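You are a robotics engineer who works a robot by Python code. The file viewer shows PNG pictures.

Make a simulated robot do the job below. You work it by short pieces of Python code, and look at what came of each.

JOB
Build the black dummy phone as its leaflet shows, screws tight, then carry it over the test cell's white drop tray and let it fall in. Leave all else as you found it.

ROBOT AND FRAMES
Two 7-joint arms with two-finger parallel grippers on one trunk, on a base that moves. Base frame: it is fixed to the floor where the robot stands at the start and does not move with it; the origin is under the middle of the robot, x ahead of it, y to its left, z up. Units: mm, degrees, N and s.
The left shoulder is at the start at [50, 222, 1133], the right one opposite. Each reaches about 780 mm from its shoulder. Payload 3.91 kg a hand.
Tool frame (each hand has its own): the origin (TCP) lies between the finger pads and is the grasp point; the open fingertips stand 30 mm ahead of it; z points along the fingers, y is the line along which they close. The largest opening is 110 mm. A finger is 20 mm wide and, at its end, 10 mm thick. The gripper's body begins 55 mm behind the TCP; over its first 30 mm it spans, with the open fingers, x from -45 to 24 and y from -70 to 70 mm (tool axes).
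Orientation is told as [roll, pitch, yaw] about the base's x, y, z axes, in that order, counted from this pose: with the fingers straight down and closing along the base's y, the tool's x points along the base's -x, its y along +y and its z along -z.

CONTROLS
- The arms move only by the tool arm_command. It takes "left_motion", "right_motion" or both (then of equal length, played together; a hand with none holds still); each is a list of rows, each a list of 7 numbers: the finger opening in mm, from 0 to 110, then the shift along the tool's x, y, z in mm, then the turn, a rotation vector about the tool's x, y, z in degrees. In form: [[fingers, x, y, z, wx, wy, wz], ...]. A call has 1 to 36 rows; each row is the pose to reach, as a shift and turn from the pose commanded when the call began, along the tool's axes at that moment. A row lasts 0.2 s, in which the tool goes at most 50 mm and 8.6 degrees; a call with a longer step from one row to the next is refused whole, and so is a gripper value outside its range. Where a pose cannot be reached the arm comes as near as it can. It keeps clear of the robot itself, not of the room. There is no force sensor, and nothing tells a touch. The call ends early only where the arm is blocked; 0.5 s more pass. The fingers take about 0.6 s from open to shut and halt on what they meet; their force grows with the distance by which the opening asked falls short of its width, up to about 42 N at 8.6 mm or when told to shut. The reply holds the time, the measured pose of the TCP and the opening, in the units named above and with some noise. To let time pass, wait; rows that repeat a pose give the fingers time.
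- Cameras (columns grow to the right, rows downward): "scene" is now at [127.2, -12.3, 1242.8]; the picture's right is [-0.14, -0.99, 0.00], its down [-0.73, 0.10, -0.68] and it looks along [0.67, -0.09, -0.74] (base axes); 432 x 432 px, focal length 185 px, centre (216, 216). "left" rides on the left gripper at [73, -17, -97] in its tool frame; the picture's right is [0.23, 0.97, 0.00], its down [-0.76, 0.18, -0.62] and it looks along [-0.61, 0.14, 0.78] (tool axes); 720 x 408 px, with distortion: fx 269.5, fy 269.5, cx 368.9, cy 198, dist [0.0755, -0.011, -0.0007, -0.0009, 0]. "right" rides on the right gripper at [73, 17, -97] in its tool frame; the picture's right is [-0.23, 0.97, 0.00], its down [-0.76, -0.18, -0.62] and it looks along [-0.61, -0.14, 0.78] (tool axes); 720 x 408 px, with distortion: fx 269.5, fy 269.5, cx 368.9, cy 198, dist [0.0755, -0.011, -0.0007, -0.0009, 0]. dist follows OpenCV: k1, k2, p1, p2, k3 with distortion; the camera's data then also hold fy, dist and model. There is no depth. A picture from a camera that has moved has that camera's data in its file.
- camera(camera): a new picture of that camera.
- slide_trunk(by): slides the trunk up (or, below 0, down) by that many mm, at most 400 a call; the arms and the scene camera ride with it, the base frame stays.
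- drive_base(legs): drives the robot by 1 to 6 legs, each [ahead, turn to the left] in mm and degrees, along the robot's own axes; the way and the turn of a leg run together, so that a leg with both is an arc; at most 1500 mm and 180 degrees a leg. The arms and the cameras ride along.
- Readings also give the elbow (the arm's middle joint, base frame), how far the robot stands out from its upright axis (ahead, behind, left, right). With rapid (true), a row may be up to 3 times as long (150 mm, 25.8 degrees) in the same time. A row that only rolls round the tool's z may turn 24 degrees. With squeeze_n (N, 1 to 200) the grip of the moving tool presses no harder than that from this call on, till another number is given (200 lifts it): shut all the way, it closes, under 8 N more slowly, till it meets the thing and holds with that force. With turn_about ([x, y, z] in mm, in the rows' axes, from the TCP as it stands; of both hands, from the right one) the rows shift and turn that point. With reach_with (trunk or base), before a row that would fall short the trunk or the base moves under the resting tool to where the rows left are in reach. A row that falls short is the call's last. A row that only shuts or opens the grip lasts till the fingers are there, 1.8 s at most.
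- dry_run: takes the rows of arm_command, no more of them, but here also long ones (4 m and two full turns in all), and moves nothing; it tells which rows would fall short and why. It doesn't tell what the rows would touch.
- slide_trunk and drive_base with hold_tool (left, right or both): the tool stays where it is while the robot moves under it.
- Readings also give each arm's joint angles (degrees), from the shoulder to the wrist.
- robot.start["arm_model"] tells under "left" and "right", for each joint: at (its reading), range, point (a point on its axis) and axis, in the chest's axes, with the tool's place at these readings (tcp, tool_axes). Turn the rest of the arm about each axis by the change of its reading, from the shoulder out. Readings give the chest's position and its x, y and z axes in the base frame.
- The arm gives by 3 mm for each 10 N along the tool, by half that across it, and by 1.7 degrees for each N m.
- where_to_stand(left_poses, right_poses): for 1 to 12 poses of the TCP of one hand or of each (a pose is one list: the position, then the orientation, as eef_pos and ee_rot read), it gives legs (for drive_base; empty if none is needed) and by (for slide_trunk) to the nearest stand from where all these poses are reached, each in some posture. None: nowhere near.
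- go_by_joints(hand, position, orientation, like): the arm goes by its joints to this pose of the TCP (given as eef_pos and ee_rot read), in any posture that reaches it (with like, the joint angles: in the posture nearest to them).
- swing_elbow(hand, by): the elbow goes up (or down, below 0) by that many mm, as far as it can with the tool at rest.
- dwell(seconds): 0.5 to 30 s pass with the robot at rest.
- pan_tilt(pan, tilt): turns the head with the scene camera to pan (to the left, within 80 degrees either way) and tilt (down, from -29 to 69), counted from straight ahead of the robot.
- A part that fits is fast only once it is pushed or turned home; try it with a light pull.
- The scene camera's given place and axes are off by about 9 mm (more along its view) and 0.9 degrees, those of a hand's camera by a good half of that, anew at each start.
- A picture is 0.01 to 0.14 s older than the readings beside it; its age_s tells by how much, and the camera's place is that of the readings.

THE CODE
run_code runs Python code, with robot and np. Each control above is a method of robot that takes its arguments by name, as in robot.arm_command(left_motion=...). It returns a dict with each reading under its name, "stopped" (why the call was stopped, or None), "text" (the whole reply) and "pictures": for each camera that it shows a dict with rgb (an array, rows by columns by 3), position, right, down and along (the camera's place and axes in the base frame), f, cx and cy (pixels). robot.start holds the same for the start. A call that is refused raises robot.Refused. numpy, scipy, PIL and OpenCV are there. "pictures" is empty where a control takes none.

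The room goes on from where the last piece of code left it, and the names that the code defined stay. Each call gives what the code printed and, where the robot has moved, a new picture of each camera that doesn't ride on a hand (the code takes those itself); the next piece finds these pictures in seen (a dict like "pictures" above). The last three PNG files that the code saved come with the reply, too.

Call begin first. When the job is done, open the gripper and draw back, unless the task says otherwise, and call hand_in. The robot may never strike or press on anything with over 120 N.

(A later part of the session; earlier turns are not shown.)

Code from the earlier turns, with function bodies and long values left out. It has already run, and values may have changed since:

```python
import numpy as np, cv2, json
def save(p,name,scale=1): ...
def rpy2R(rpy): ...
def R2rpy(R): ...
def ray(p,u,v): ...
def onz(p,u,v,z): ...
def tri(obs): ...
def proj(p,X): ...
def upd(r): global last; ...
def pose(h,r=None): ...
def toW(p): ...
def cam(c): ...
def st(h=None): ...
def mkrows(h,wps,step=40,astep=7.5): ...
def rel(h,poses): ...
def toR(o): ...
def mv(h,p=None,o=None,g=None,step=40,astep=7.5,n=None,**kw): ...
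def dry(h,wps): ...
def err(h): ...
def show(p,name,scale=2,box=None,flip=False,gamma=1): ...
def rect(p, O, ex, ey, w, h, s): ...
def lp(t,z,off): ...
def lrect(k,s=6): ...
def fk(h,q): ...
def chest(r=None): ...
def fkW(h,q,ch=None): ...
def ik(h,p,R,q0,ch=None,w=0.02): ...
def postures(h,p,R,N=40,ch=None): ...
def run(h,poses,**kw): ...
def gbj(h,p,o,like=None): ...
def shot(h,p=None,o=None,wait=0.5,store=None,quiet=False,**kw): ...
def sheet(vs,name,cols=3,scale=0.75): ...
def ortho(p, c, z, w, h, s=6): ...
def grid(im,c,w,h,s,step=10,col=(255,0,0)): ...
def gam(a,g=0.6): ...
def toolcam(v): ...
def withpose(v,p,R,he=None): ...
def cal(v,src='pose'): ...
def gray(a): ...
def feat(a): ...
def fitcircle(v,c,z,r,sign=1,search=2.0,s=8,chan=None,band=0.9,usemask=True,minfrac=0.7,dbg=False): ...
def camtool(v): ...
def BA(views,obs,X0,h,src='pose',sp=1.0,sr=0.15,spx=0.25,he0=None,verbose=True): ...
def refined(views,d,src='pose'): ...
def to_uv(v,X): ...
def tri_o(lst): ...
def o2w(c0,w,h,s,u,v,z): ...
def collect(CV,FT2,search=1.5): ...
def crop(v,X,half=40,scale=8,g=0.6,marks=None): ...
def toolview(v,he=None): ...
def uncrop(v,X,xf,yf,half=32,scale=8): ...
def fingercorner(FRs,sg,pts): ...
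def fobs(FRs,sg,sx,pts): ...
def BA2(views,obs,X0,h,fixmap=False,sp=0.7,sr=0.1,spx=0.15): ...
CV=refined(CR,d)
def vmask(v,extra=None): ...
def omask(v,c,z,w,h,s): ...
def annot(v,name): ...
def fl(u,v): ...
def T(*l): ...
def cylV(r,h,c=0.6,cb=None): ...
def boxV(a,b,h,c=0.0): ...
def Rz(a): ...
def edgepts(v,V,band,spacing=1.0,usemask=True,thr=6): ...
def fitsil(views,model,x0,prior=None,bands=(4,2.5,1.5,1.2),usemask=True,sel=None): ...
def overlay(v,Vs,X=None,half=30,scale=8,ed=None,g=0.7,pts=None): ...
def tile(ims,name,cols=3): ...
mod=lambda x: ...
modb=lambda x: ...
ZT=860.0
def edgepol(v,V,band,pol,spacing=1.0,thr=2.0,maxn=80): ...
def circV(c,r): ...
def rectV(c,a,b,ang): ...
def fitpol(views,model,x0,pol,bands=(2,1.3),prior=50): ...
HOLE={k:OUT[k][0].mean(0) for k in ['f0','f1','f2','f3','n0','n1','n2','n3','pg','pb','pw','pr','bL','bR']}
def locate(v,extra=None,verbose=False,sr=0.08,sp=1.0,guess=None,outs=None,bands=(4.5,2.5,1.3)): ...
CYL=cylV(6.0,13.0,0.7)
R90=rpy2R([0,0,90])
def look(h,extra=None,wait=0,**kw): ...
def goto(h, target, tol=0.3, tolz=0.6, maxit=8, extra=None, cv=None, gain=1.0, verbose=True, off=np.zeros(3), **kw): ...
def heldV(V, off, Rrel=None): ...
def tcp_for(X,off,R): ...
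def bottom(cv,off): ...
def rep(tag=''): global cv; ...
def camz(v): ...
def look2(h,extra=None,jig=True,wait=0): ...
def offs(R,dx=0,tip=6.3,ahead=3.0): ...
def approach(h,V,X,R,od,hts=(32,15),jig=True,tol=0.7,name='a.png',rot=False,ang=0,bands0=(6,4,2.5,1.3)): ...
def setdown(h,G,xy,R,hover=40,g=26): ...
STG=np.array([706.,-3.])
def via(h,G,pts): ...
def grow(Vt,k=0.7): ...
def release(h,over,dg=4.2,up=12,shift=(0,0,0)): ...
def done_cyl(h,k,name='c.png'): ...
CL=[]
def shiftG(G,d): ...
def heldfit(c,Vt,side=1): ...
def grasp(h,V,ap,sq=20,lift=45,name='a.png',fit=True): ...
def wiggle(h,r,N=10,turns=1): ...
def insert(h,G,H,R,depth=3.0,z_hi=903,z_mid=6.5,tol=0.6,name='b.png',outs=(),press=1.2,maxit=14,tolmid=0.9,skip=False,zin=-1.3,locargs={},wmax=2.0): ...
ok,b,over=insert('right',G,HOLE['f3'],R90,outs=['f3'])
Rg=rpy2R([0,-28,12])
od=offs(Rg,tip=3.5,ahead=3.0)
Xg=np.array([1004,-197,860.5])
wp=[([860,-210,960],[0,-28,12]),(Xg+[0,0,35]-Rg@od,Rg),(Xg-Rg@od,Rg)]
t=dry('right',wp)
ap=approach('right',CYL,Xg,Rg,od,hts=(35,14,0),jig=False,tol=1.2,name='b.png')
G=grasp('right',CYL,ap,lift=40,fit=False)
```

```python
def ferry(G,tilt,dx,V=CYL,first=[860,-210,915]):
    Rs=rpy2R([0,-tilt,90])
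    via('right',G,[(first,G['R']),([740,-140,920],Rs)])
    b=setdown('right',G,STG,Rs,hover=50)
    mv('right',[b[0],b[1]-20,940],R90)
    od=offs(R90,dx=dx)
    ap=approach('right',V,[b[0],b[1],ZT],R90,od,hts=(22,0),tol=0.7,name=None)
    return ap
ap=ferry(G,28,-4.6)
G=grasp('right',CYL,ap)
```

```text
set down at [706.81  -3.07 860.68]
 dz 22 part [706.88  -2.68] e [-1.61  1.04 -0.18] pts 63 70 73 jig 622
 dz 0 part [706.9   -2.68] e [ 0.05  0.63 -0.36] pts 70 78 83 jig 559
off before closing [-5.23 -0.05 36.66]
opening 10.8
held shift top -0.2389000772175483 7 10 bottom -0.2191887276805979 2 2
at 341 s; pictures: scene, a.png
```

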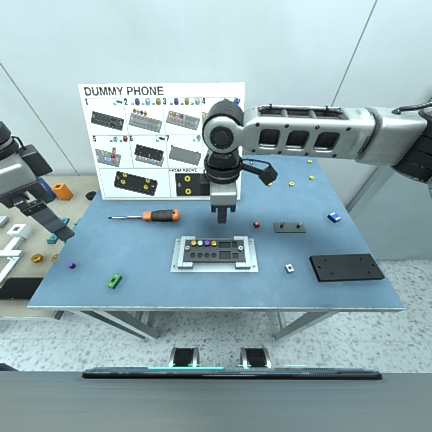

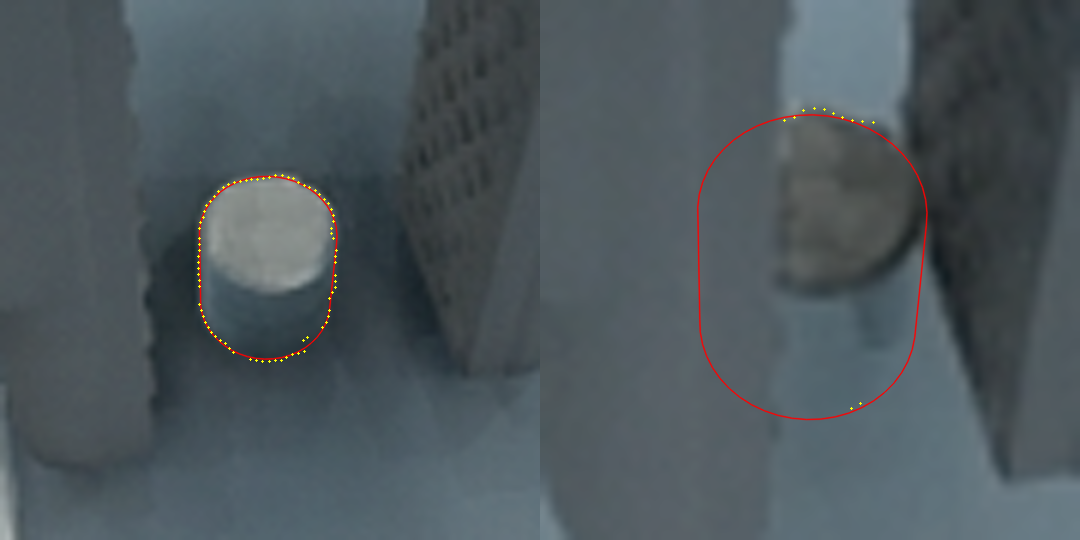

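```python
shiftG(G,np.array([-0.35,0,0]))
ok,b,over=insert('right',G,HOLE['n0'],R90,outs=['n0']);print(ok)
if ok: release('right',over);done_cyl('right','n0')
```

```text
mid [ 0.71 -0.3   0.78] 308 311 [ 0.23  0.12 89.98]
low [-0.46 -0.27 -0.35] 284
   b [-0.46  0.13  1.47] over 0.1 277 
   b [-0.68  0.18  0.44] over 0.2 280 
   b [ 0.18  0.19 -1.19] over -0.4 273 
   b [-0.7   0.06 -2.9 ] over -1.0 270 
   b [-0.71  0.12 -3.23] over -0.1 263 in
   b [-0.22  0.19 -3.51] over 0.8 275 in
   b [-0.22  0.21 -3.44] over 2.1 272 in
True
open 14.7
loc [621.21  53.86 952.23] [ 0.17 -0.05 90.02] vs meas [ 0.63 -1.24 -0.17 -0.05 -0.03  0.02] n 337 320 med 0.07 sd [0.1  0.12 0.1 ]
at 350 s; pictures: scene, b.png, c.png
```

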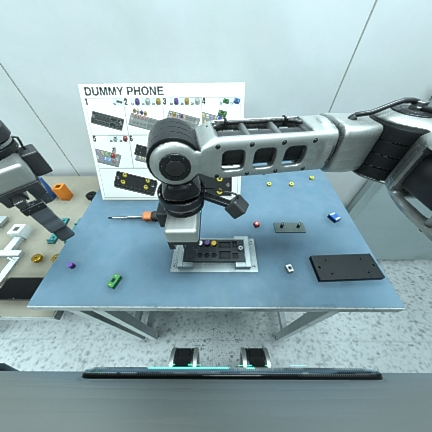

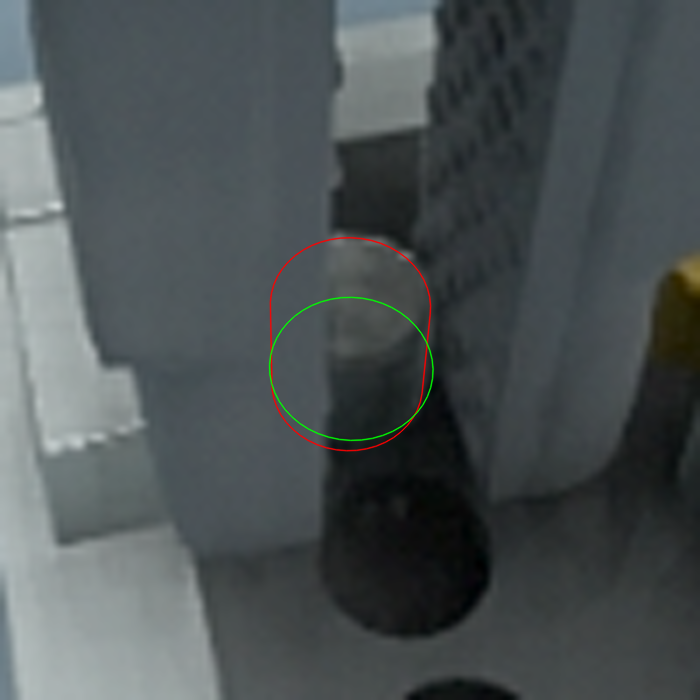

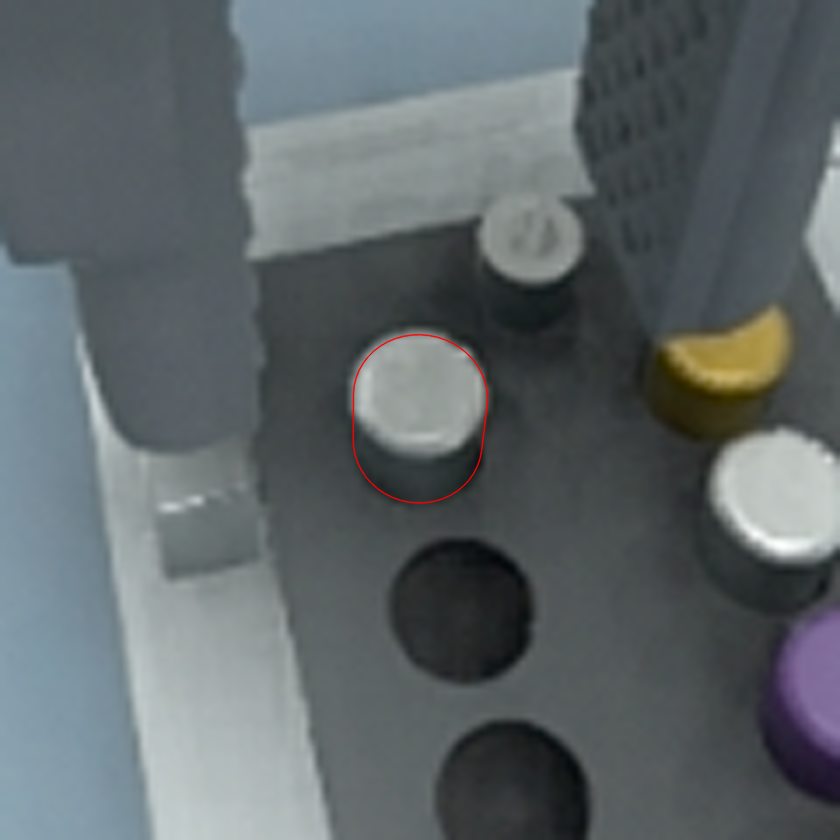

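```python
def farpick(X,tilt,yaw,V=CYL,pre=[850,-215,960],tip=3.5,ahead=3.0):
    mv('right',[720,-140,965],None,g=28)
    Rg=rpy2R([0,-tilt,yaw]);od=offs(Rg,tip=tip,ahead=ahead);Xg=np.array([X[0],X[1],860.5])
    wp=[(pre,Rg),(Xg+[0,0,35]-Rg@od,Rg),(Xg-Rg@od,Rg)]
    t=dry('right',wp);assert 'every row' in t,t
    mv('right',*wp[0])
    ap=approach('right',V,Xg,Rg,od,hts=(35,14,0),jig=False,tol=1.2,name=None)
    return grasp('right',V,ap,lift=40,fit=False,name='b.png')
G=farpick((951.6,-160.8),22,35)
assert 10<G['c']['open']<12
ap=ferry(G,22,-3)
G=grasp('right',CYL,ap)
```

```text
dz 35 part [ 950.55 -161.04] e [-1.38  1.13  0.82] pts 67 83 85 jig 0
 dz 14 part [ 949.98 -161.01] e [-0.56  0.31 -0.36] pts 57 90 90 jig 0
 dz 0 part [ 950.91 -161.11] e [ 1.77 -0.21 -1.46] pts 62 91 92 jig 0
 dz 0 part [ 949.59 -161.37] e [-0.94  0.24 -0.12] pts 66 92 94 jig 0
off before closing [ 8.77  0.74 34.24]
opening 10.8
set down at [706.79  -2.84 860.99]
 dz 22 part [706.75  -4.  ] e [0.05 0.91 0.4 ] pts 65 73 74 jig 586
 dz 0 part [706.63  -4.01] e [ 0.15  0.71 -0.83] pts 72 81 82 jig 565
 dz 0 part [706.59  -4.06] e [-0.63 -0.33  0.58] pts 71 82 85 jig 550
 dz 0 part [706.61  -4.08] e [-0.45 -0.45 -0.28] pts 75 83 84 jig 551
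off before closing [-2.55  0.45 36.58]
opening 10.9
held shift top 0.35218691282425746 9 9 bottom -0.1548126305046312 9 9
at 376 s; pictures: scene, b.png, a.png
```

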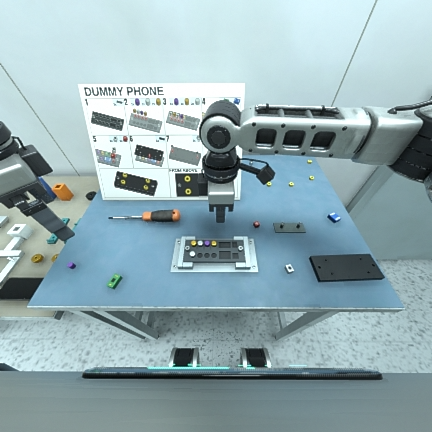

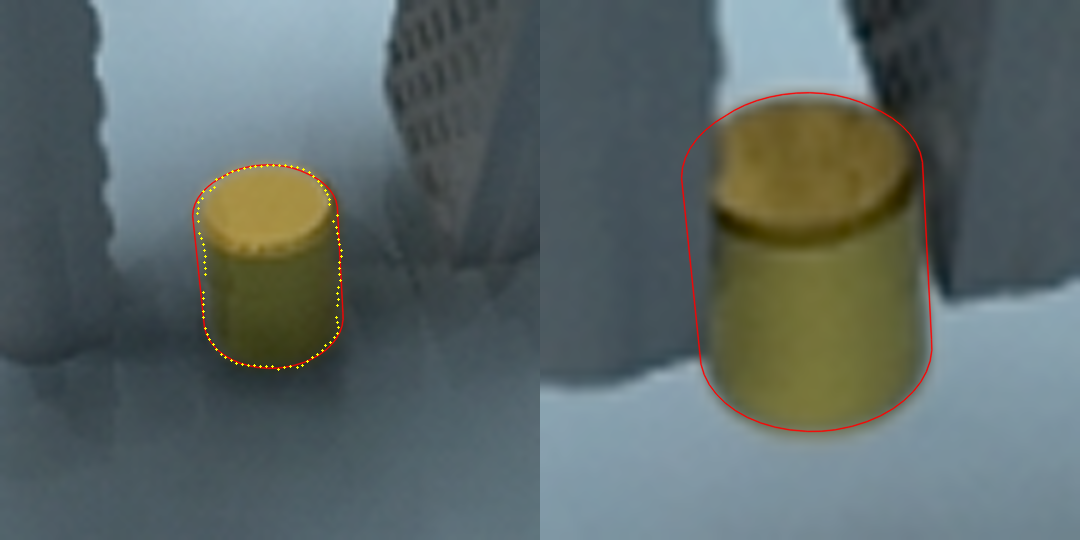

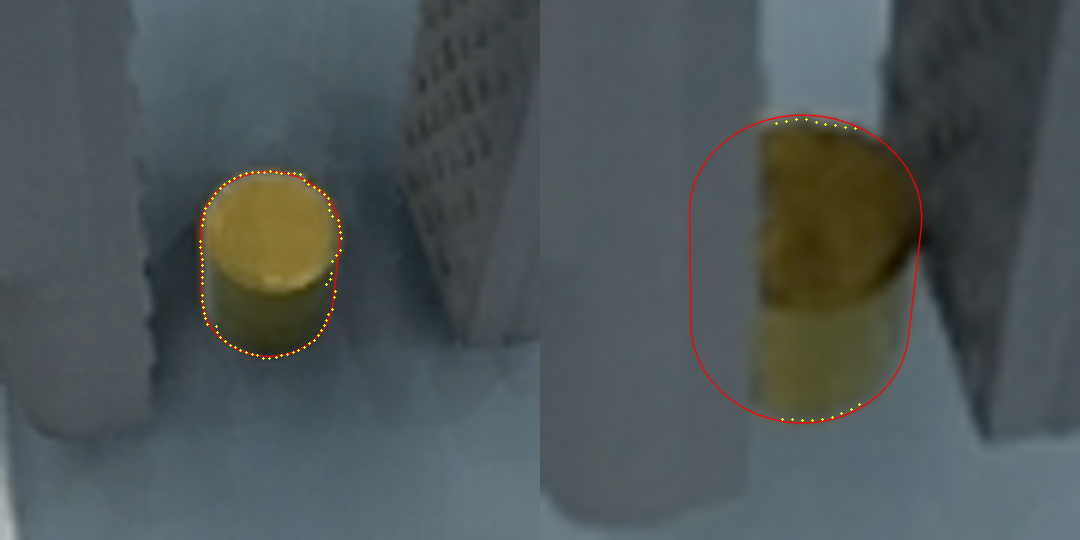

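```python
shiftG(G,np.array([0.1,0,0]))
ok,b,over=insert('right',G,HOLE['n1'],R90,outs=['n1'],name=None);print(ok)
assert ok
release('right',over);done_cyl('right','n1')
G=farpick((1007.5,-124),40,45,pre=[880,-230,955])
```

```text
mid [-0.65  0.14 -0.53] 282 284 [ 0.13  0.12 89.94]
low [1.05 0.09 0.09] 266
   b [0.08 0.62 1.62] over 0.8 282 
   b [-0.72  0.02  0.57] over 0.9 273 
   b [-0.43  0.24  0.55] over 1.9 276 
   b [ 0.18 -0.11 -0.51] over 0.9 270 
   b [ 0.15 -0.12 -0.44] over 2.0 271 
   b [-0.32 -0.4  -0.79] over 1.7 269 wiggle 1.2
   b [-0.5  -0.46 -0.92] over 1.6 276 wiggle 1.5
   b [-0.17 -0.81 -1.96] over 0.5 269 wiggle 1.8
   b [-0.33 -0.1  -1.74] over 1.9 275 in
   b [-0.35 -0.1  -2.57] over 2.3 277 in
True
open 14.8
loc [623.77  40.22 953.85] [ 0.19  0.11 89.98] vs meas [-0.55 -0.59  0.65 -0.01 -0.01  0.18] n 302 293 med 0.07 sd [0.09 0.09 0.12]
 dz 35 part [1010.04 -123.62] e [ 1.39  1.62 -1.88] pts 58 86 93 jig 0
 dz 14 part [1008.79 -125.36] e [-1.39 -0.75  0.09] pts 75 94 95 jig 0
 dz 0 part [1009.36 -123.46] e [ 0.81  1.06 -0.54] pts 77 93 93 jig 0
 dz 0 part [1009.02 -124.4 ] e [-0.71 -0.82 -0.12] pts 80 94 94 jig 0
off before closing [10.46 -0.08 34.01]
opening 10.5
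at 406 s; pictures: scene, c.png, b.png
```

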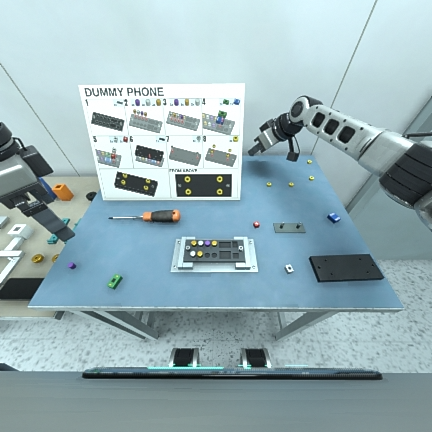

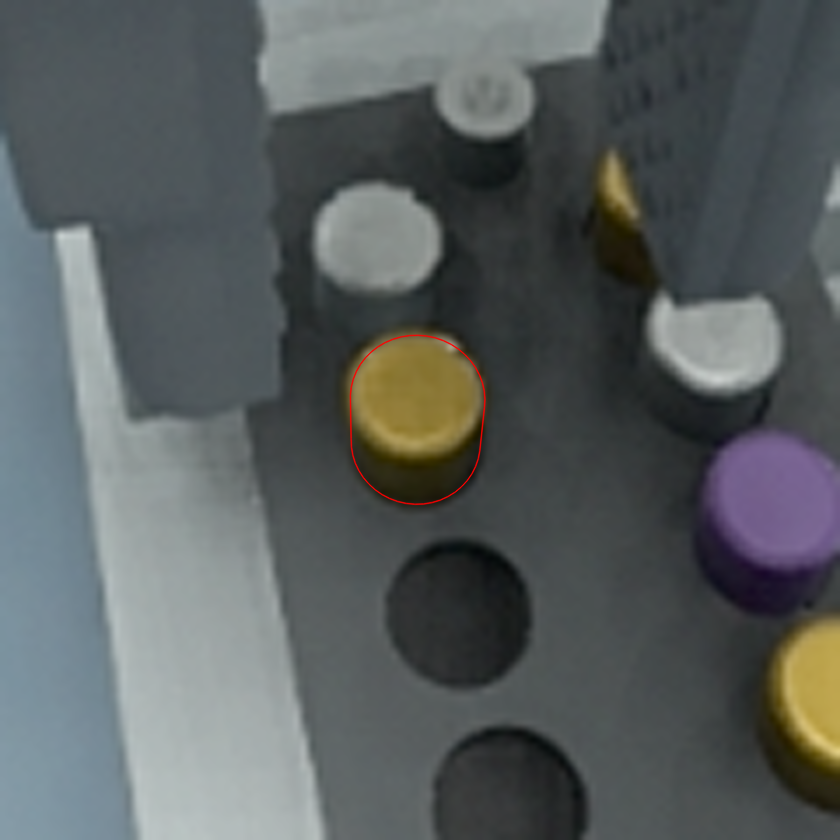

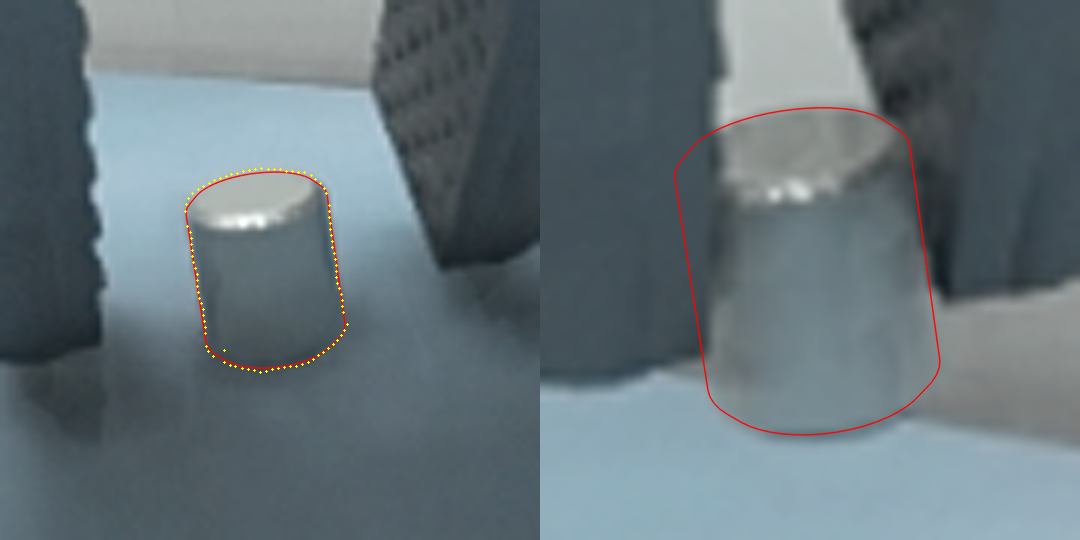

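```python
def ferry(G,tilt,dx,V=CYL,first=[860,-210,915],yaw=90):
    Rs=rpy2R([0,-tilt,yaw])
    via('right',G,[(first,G['R']),([740,-140,920],Rs)])
    b=setdown('right',G,STG,Rs,hover=50)
    mv('right',[b[0],b[1]-20,940],R90)
    od=offs(R90,dx=dx)
    ap=approach('right',V,[b[0],b[1],ZT],R90,od,hts=(22,0),tol=0.7,name=None)
    return ap
ap=ferry(G,40,-3,first=[900,-220,915],yaw=78)
G=grasp('right',CYL,ap)
```

```text
set down at [707.82  -2.52 860.57]
 dz 22 part [707.37  -2.96] e [-0.92 -1.17  1.48] pts 66 71 75 jig 492
 dz 0 part [707.36  -2.99] e [-0.23  1.19  0.18] pts 66 76 82 jig 529
 dz 0 part [707.36  -3.04] e [-0.21  0.11  0.11] pts 61 76 83 jig 522
off before closing [-3.11  0.21 36.19]
opening 10.8
held shift top 0.7121877764652568 9 9 bottom 0.21472789177556126 2 2
at 421 s; pictures: scene, a.png
```

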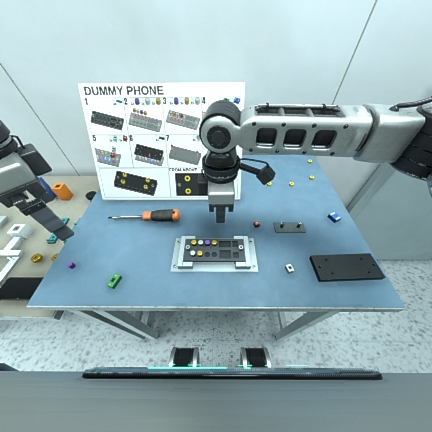

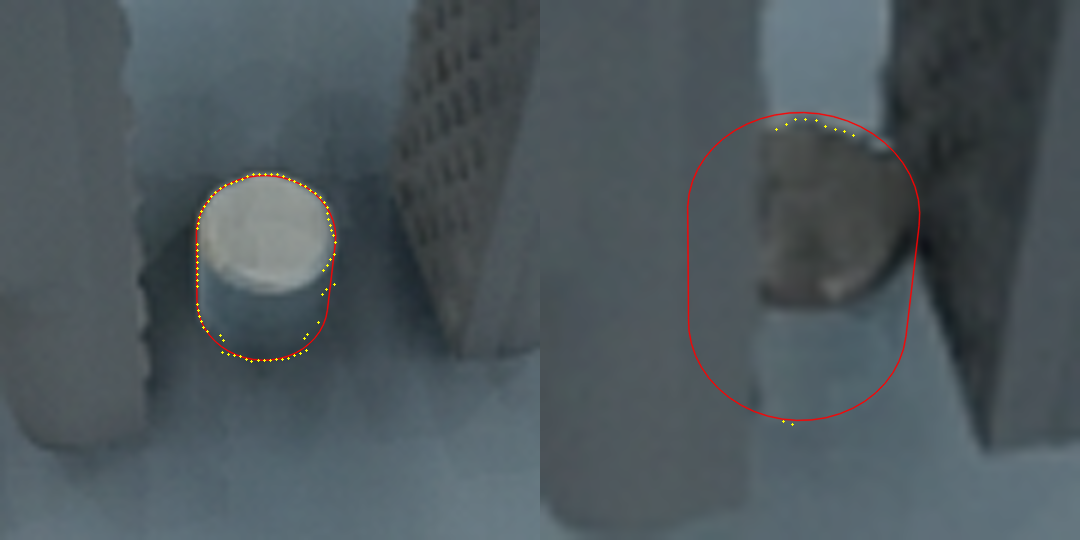

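```python
shiftG(G,np.array([0.25,0,0]))
ok,b,over=insert('right',G,HOLE['n2'],R90,outs=['n2'],name='b.png');print(ok)
assert ok
release('right',over);done_cyl('right','n2')
```

```text
mid [ 0.6  -0.15 -0.83] 337 343 [ 0.03  0.08 89.97]
low [-0.38 -0.11 -0.12] 323
   b [-0.76 -0.78  0.44] over -0.2 342 
   b [ 0.16 -0.2  -1.74] over -1.2 336 
   b [ 0.15 -0.19 -2.34] over -0.6 334 in
   b [ 0.15 -0.56 -2.36] over 0.6 331 in
   b [ 0.13 -0.58 -2.37] over 1.7 328 in
   b [ 0.15 -0.57 -2.39] over 2.9 334 in
   b [ 0.15 -0.55 -2.4 ] over 2.9 327 in
   b [ 0.17 -0.53 -2.39] over 2.9 328 in
   b [ 0.18 -0.52 -2.38] over 2.9 331 in
   b [ 0.18 -0.5  -2.41] over 2.9 328 in
True
open 14.7
loc [623.71  23.55 953.22] [-0.08  0.11 89.96] vs meas [ 0.04  0.66  0.32 -0.01  0.02  0.06] n 346 340 med 0.08 sd [0.1  0.08 0.08]
at 431 s; pictures: scene, b.png, c.png
```

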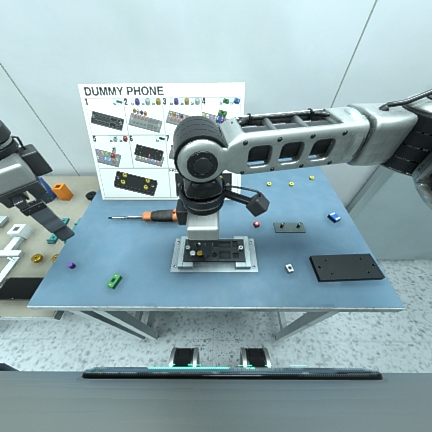

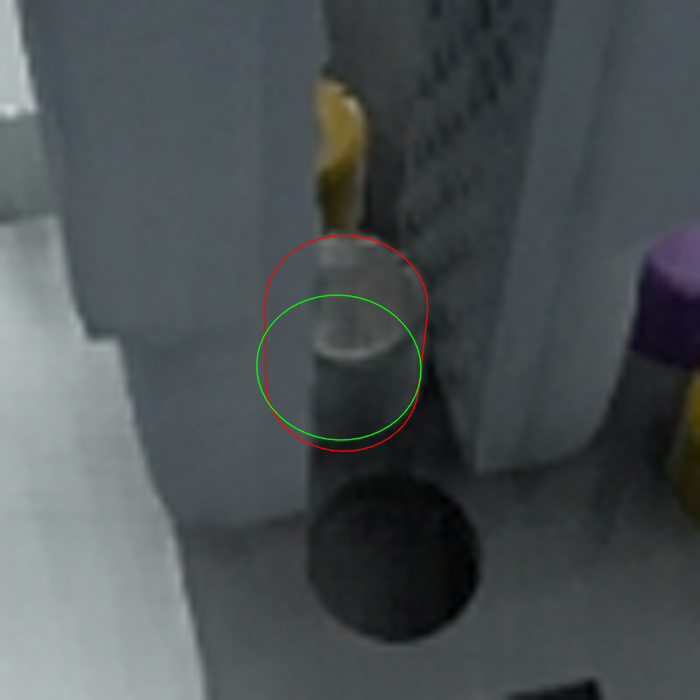

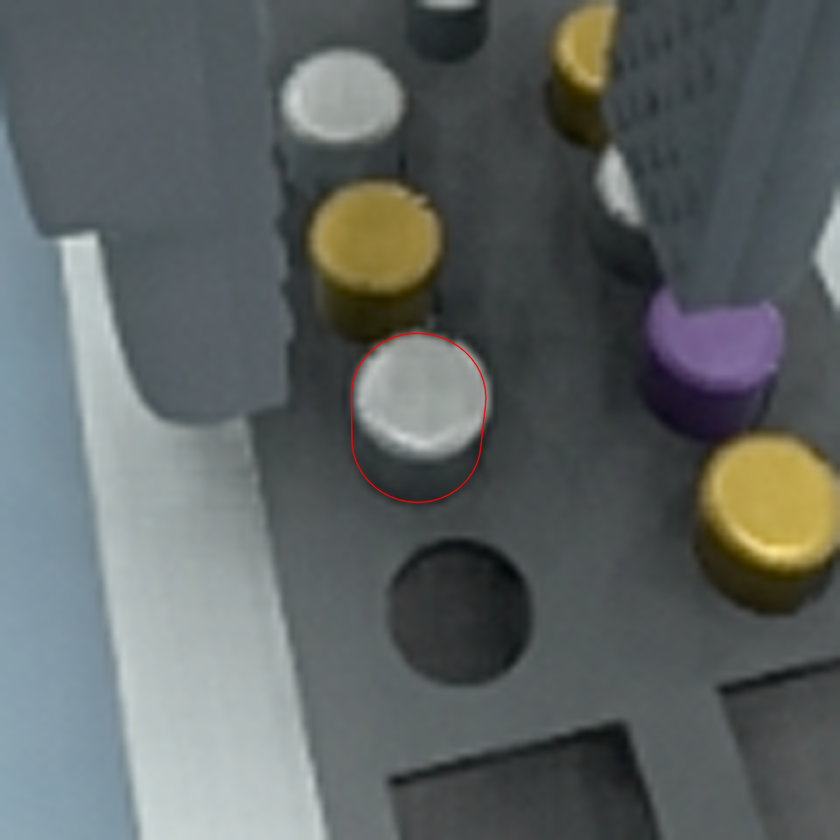

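```python
mv('right',[660,-60,985]);mv('right',[680,-230,1000],[0,0,45])
LS=[]
for p,o in [([620,280,975],[0,0,0]),([590,230,965],[0,0,-50]),([740,190,975],[0,0,0]),([720,170,985],[0,0,-70])]:
    t=dry('left',[(p,o)]);assert 'every row' in t,t
    shot('left',p,o,0.5,LS)
for v in LS: v['pose']=(camz(v),v['pose'][1])
LC=[cal(v) for v in LS]
c0=(620,260)
tile([grid(ortho(LC[0],c0,ZT+12,200,160,5),c0,200,160,5,20),grid(ortho(LC[1],c0,ZT+12,200,160,5),c0,200,160,5,20)],'a.png',1)
c0=(745,190)
tile([grid(ortho(LC[2],c0,ZT+14,260,90,5),c0,260,90,5,20),grid(ortho(LC[3],c0,ZT+14,260,90,5),c0,260,90,5,20)],'b.png',1)
```

```text
True err [-1.94  1.18  0.2 ] [ 0.2  0.1 -0. ] [118.0, 76.5, -117.7, 133.4, 94.3, -85.7, 55.6]
True err [-0.45  0.26  1.1 ] [0.31 0.26 0.  ] [119.6, 68.1, -120.1, 141.1, 95.1, -80.7, 20.1]
True err [ 0.75  0.59 -1.3 ] [0.3 0.  0. ] [112.4, 44.1, -116.7, 105.9, 102.7, -75.8, 56.9]
True err [-1.65 -0.38 -2.5 ] [0.19 0.07 0.1 ] [110.4, 44.1, -111.1, 110.7, 101.4, -79.1, -6.7]
at 444 s; pictures: scene, a.png, b.png
```

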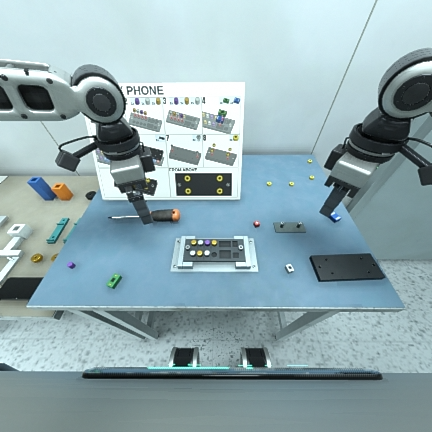

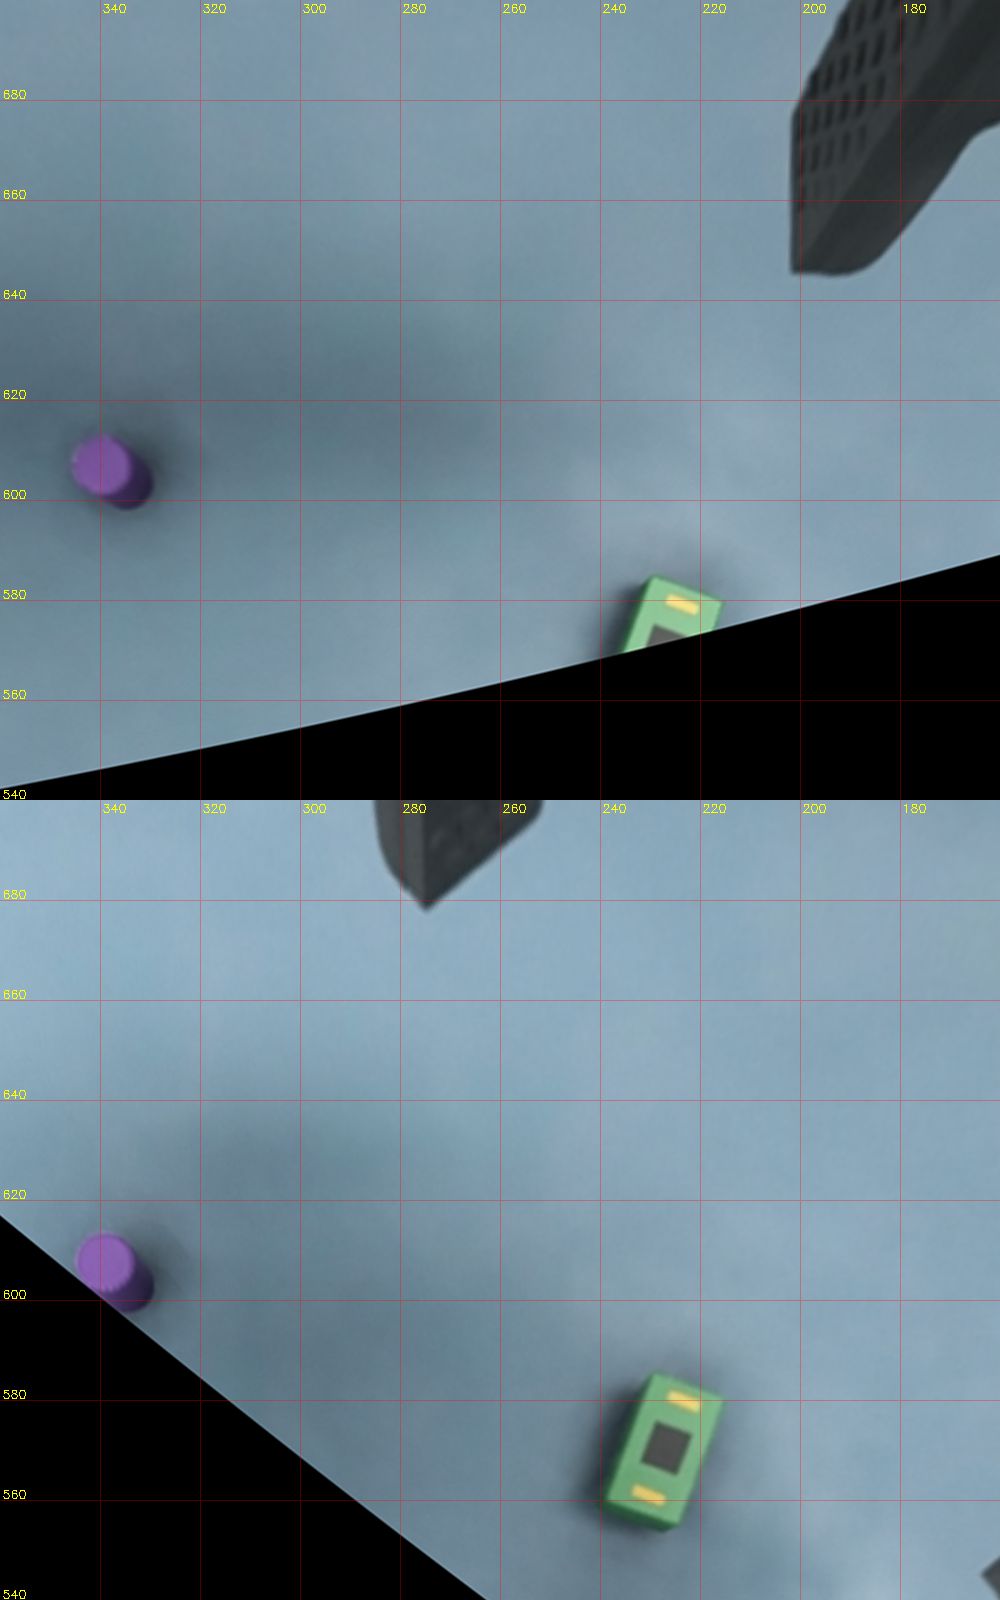

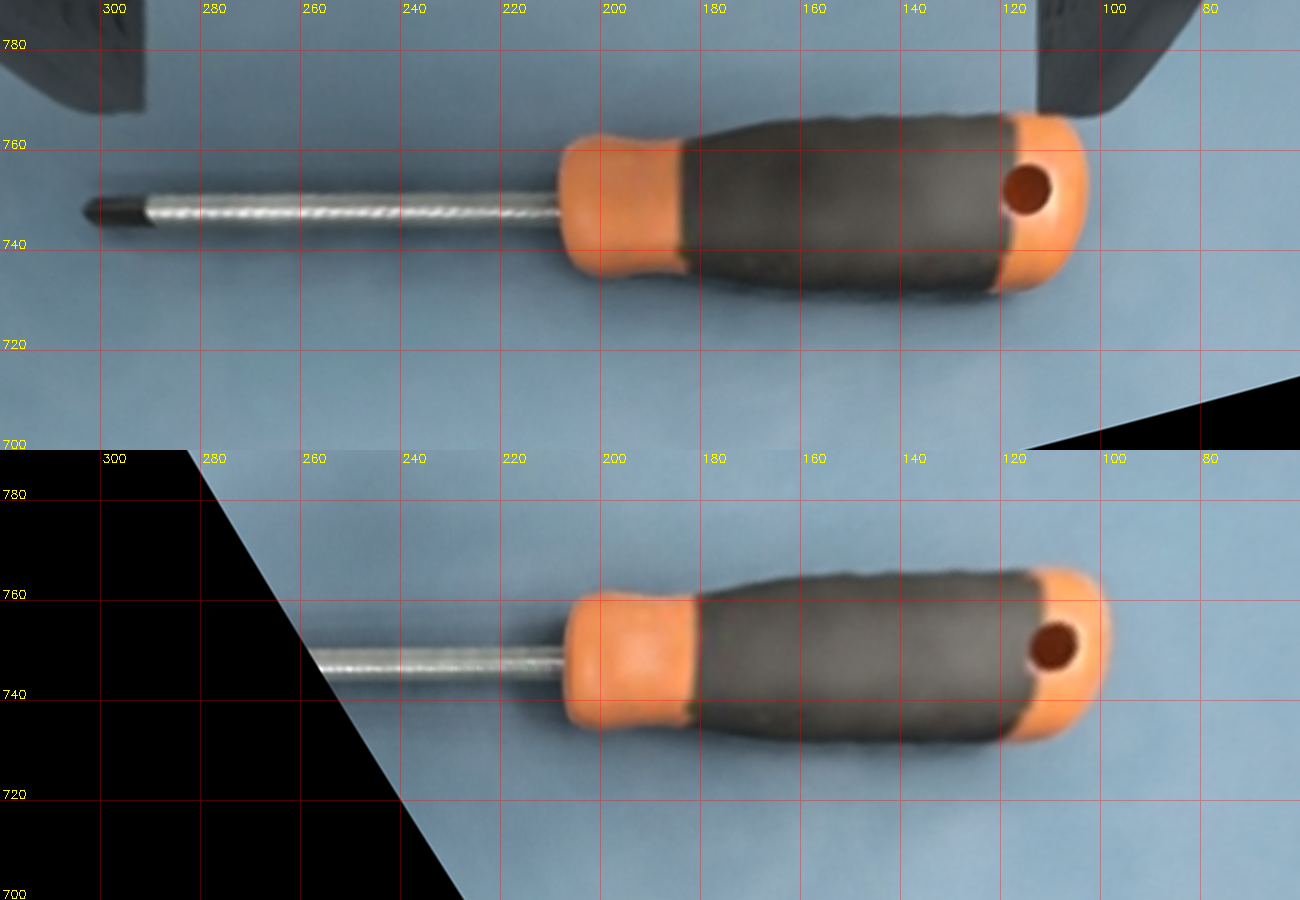

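```python
RL=rpy2R([0,0,-30])
mv('left',[620,320,960],RL,g=28)
ap=approach('left',CYL,[607.3,339.4,ZT],RL,offs(RL,dx=0,tip=5),hts=(25,0),jig=False,tol=1.0,name=None)
G=grasp('left',CYL,ap,fit=False)
assert 10<G['c']['open']<12
RL9=rpy2R([0,0,-90])
via('left',G,[([660,200,925],RL9),([700,60,920],RL9)])
b=setdown('left',G,STG,RL9,hover=50)
mv('left',[690,60,975]);mv('left',[620,240,980],[0,0,-20])
mv('right',[b[0],b[1]-40,950],R90,g=28)
ap=approach('right',CYL,[b[0],b[1],ZT],R90,offs(R90,dx=-3),hts=(22,0),tol=0.7,name=None)
G=grasp('right',CYL,ap,name='b.png')
```

```text
dz 25 part [607.35 339.63] e [ 3.05 -1.86  1.21] pts 75 78 78 jig 0
 dz 0 part [607.97 338.94] e [-1.34 -0.1  -1.06] pts 76 88 93 jig 0
 dz 0 part [607.13 339.68] e [-0.95  1.02  0.55] pts 77 91 93 jig 0
 dz 0 part [607.91 339.87] e [0.4  0.02 0.09] pts 70 88 92 jig 0
off before closing [-0.34  0.21 34.91]
opening 10.6
set down at [706.35  -1.31 860.38]
 dz 22 part [704.75  -1.64] e [-0.47 -1.    0.83] pts 59 73 74 jig 422
 dz 0 part [704.67  -1.73] e [0.46 0.09 1.44] pts 63 78 85 jig 448
 dz 0 part [704.64  -1.81] e [-0.8   0.01 -0.55] pts 54 74 84 jig 448
 dz 0 part [704.68  -1.65] e [0.46 0.   0.21] pts 66 72 84 jig 451
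off before closing [-3.01 -0.46 36.09]
opening 10.8
held shift top 0.32126942493930466 9 9 bottom -0.12478057597131628 9 9
at 470 s; pictures: scene, a.png, b.png
```

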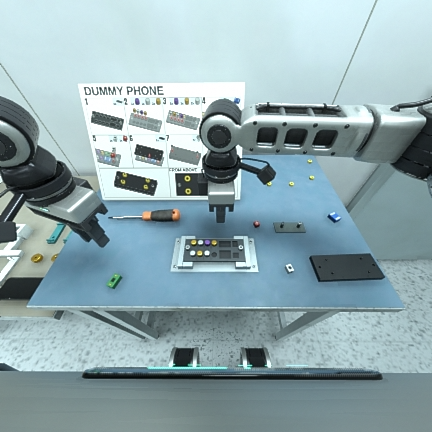

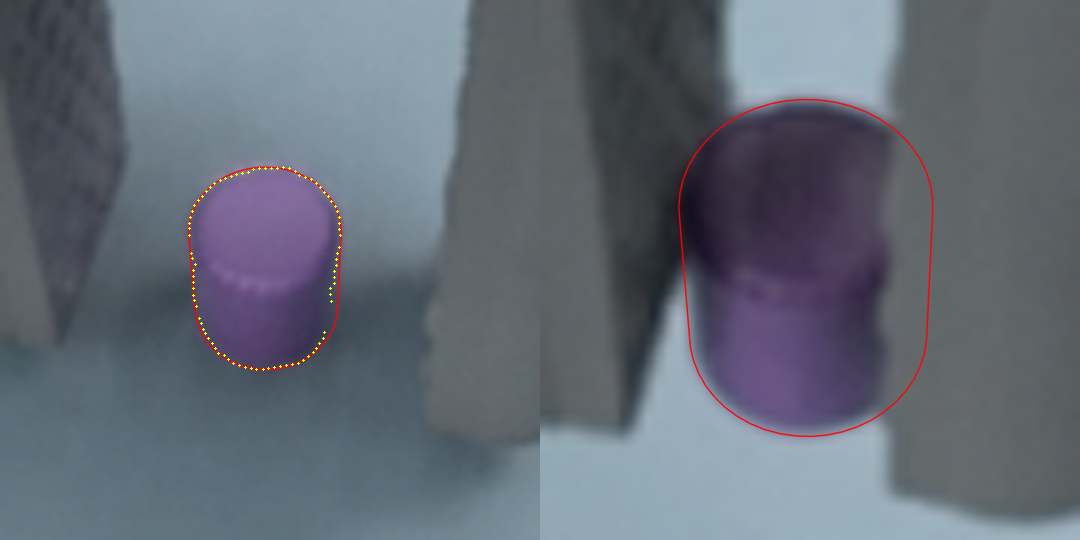

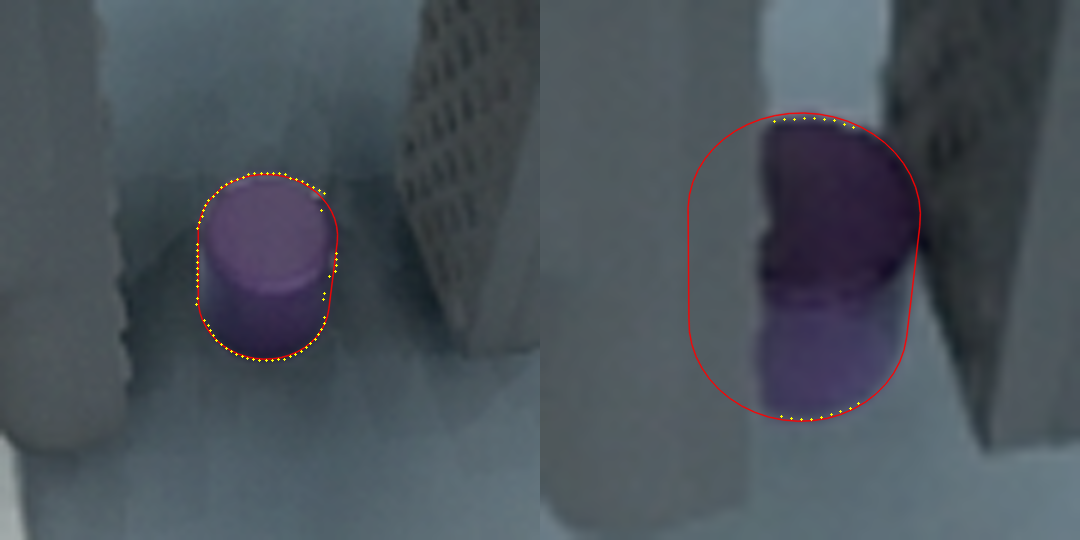

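```python
shiftG(G,np.array([0.1,0,0]))
ok,b,over=insert('right',G,HOLE['n3'],R90,outs=['n3'],name=None);print(ok)
assert ok
release('right',over);done_cyl('right','n3')
mv('right',[660,-60,985],g=110)
BS=[]
for p,o in [([745,-320,945],[0,0,0]),([745,-320,945],[0,0,60]),([745,-320,945],[0,0,-45])]:
    t=dry('right',[(p,o)]);assert 'every row' in t,t
    mv('right',p,o);BS.append(look2('right',jig=False,wait=0.5))
c0=(744,-321)
tile([grid(ortho(v,c0,ZT+12,50,50,10),c0,50,50,10,5) for v in BS],'a.png',3)
x,inf=fitsil(LC[1:2]+[cal(v) for v in CL if abs(proj(cal(v),[570,227,866])[0]-[360,204]).max()<330][:0],modb,[570.3,226.8,ZT,-20.2,27,15,12],prior=[3,3,.01,5,3,3,3]);print('green',x,inf['inl'],inf['n'])
```

```text
mid [-0.86 -0.24 -0.43] 407 433 [-0.03  0.16 89.89]
low [-0.06 -0.09  0.64] 395
   b [-0.07  0.11  0.55] over 0.0 404 
   b [-0.    0.06 -1.66] over -1.1 390 
   b [ 0.27 -0.01 -2.44] over -0.7 385 in
   b [ 0.26 -0.04 -2.99] over -0.0 393 in
   b [ 0.26 -0.02 -3.06] over 1.1 382 in
   b [ 0.3  -0.   -3.09] over 2.3 396 in
True
open 14.5
loc [623.46   8.51 951.53] [ 0.02  0.18 89.88] vs meas [-0.68 -0.54  0.23  0.02 -0.08 -0.02] n 443 435 med 0.08 sd [0.12 0.07 0.09]
green [571.74 225.08 860.   -20.02  26.46  14.72   6.86] 125 125
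at 490 s; pictures: scene, c.png, a.png
```

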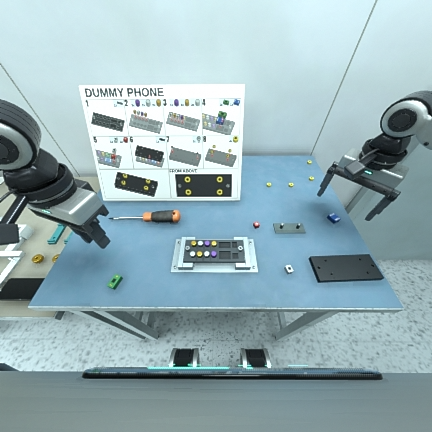

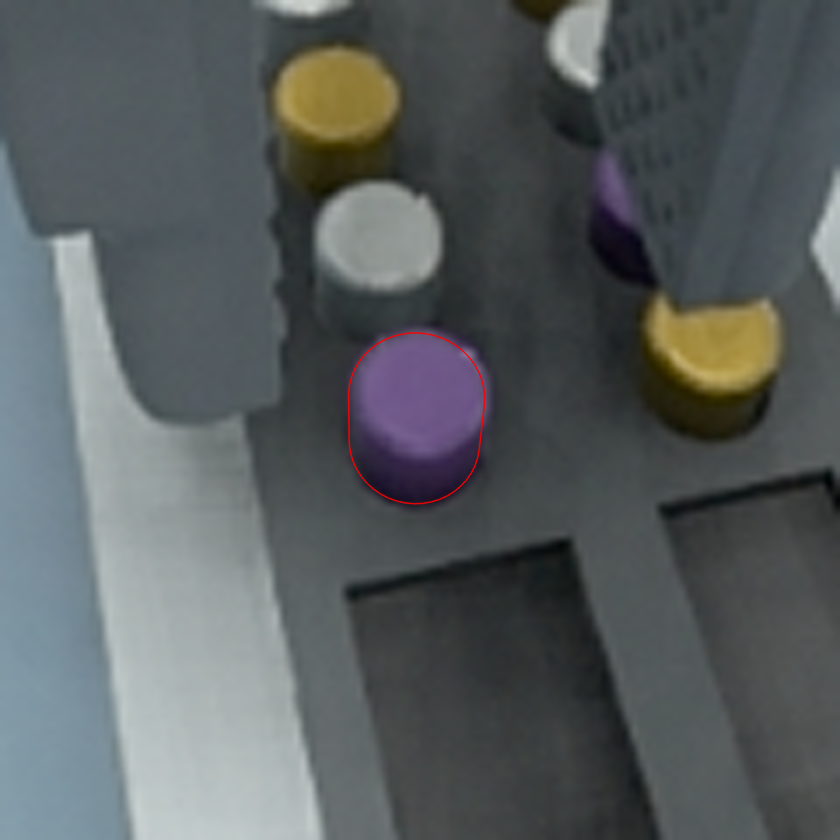

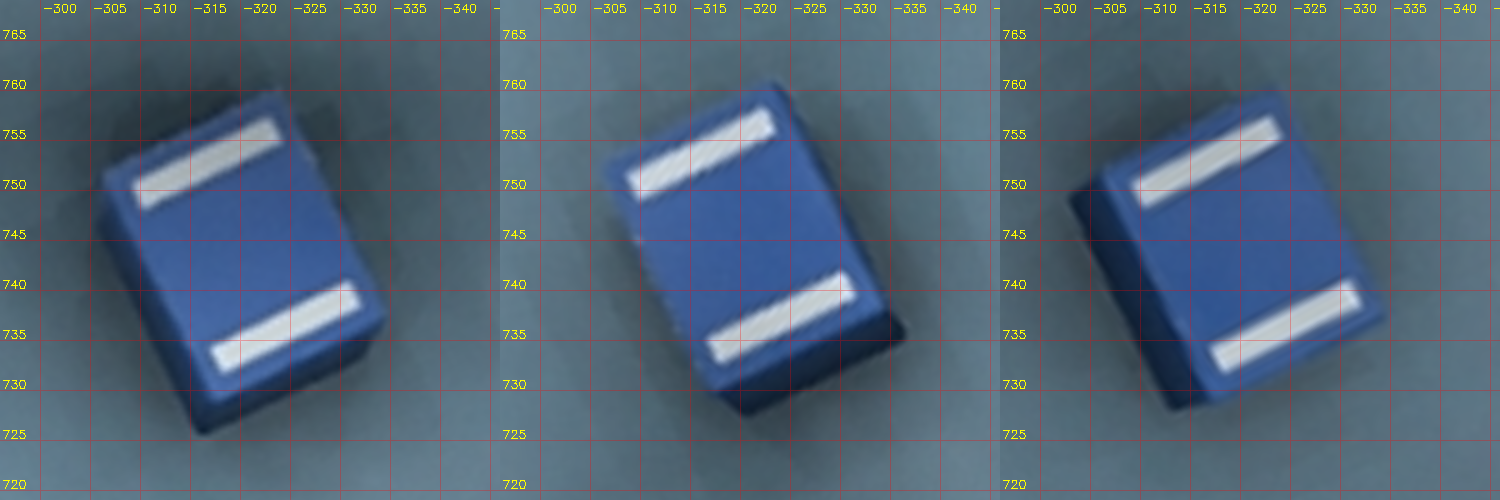

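```python
x,inf=fitsil(BS,modb,[744.7,-320.3,ZT,25,25,19.3,12],prior=[3,3,.3,5,3,3,3]);print('blue',x,inf['inl'],inf['n'],inf['sd']);xb=x
GS=[]
for p,o in [([590,225,945],[0,0,-20]),([585,215,950],[0,-0,-80]),([600,225,950],[0,-12,10])]:
    t=dry('left',[(p,o)])
    if 'every row' not in t: print(t);continue
    mv('left',p,o,g=110);GS.append(look2('left',jig=False,wait=0.5))
x,inf=fitsil(GS+LC[1:2],modb,[570.5,226.5,ZT,-20.2,27,15,11],prior=[3,3,.3,5,3,3,3]);print('green',x,inf['inl'],inf['n'],inf['sd']);xg=x
tile([overlay(v,modb(xb),half=40,scale=6) for v in BS]+[overlay(v,modb(xg),half=40,scale=6) for v in GS],'a.png',3)
for nm,c in dict(wh=(595,-157.5,860,12,15,11,12),red=(722.4,-103.4,860,20,12,12,12)).items():
    x,inf=fitsil(CV,modb,c,prior=[3,3,.02,5,3,3,3],bands=(3,2.5,1.5,1.2));print(nm,x,inf['n'],inf['med'],inf['sd'])
```

```text
blue [ 744.44 -320.22  858.94   21.45   20.29   18.16   14.67] 225 326 [0.04 0.03 0.2  0.47 0.13 0.14 0.29]
left hand would fall short: row 4, 5, 6, 7 (row 4: joint 4 at its end (1 is at the shoulder); short by 2.0 mm and 13.0 degrees; the last pose is in reach with the trunk moved by -150.0 mm; with reach_with the robot looks for a place from which the rows are in reach)
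green [570.6  226.71 870.47 -21.32  27.18  15.01  -0.18] 265 393 [0.04 0.04 0.18 3.81 0.96 1.79 0.46]
wh [ 595.05 -157.44  859.74   13.5    15.58   11.24   12.66] 1153 0.1794470943641904 [0.02 0.07 0.12 0.16 0.03 0.11 0.14]
red [ 721.88 -102.96  860.     15.96   12.31   12.33   11.8 ] 777 0.07787822366054799 [0.04 0.03 0.02 0.32 0.04 0.04 0.09]
at 494 s; pictures: scene, a.png
```

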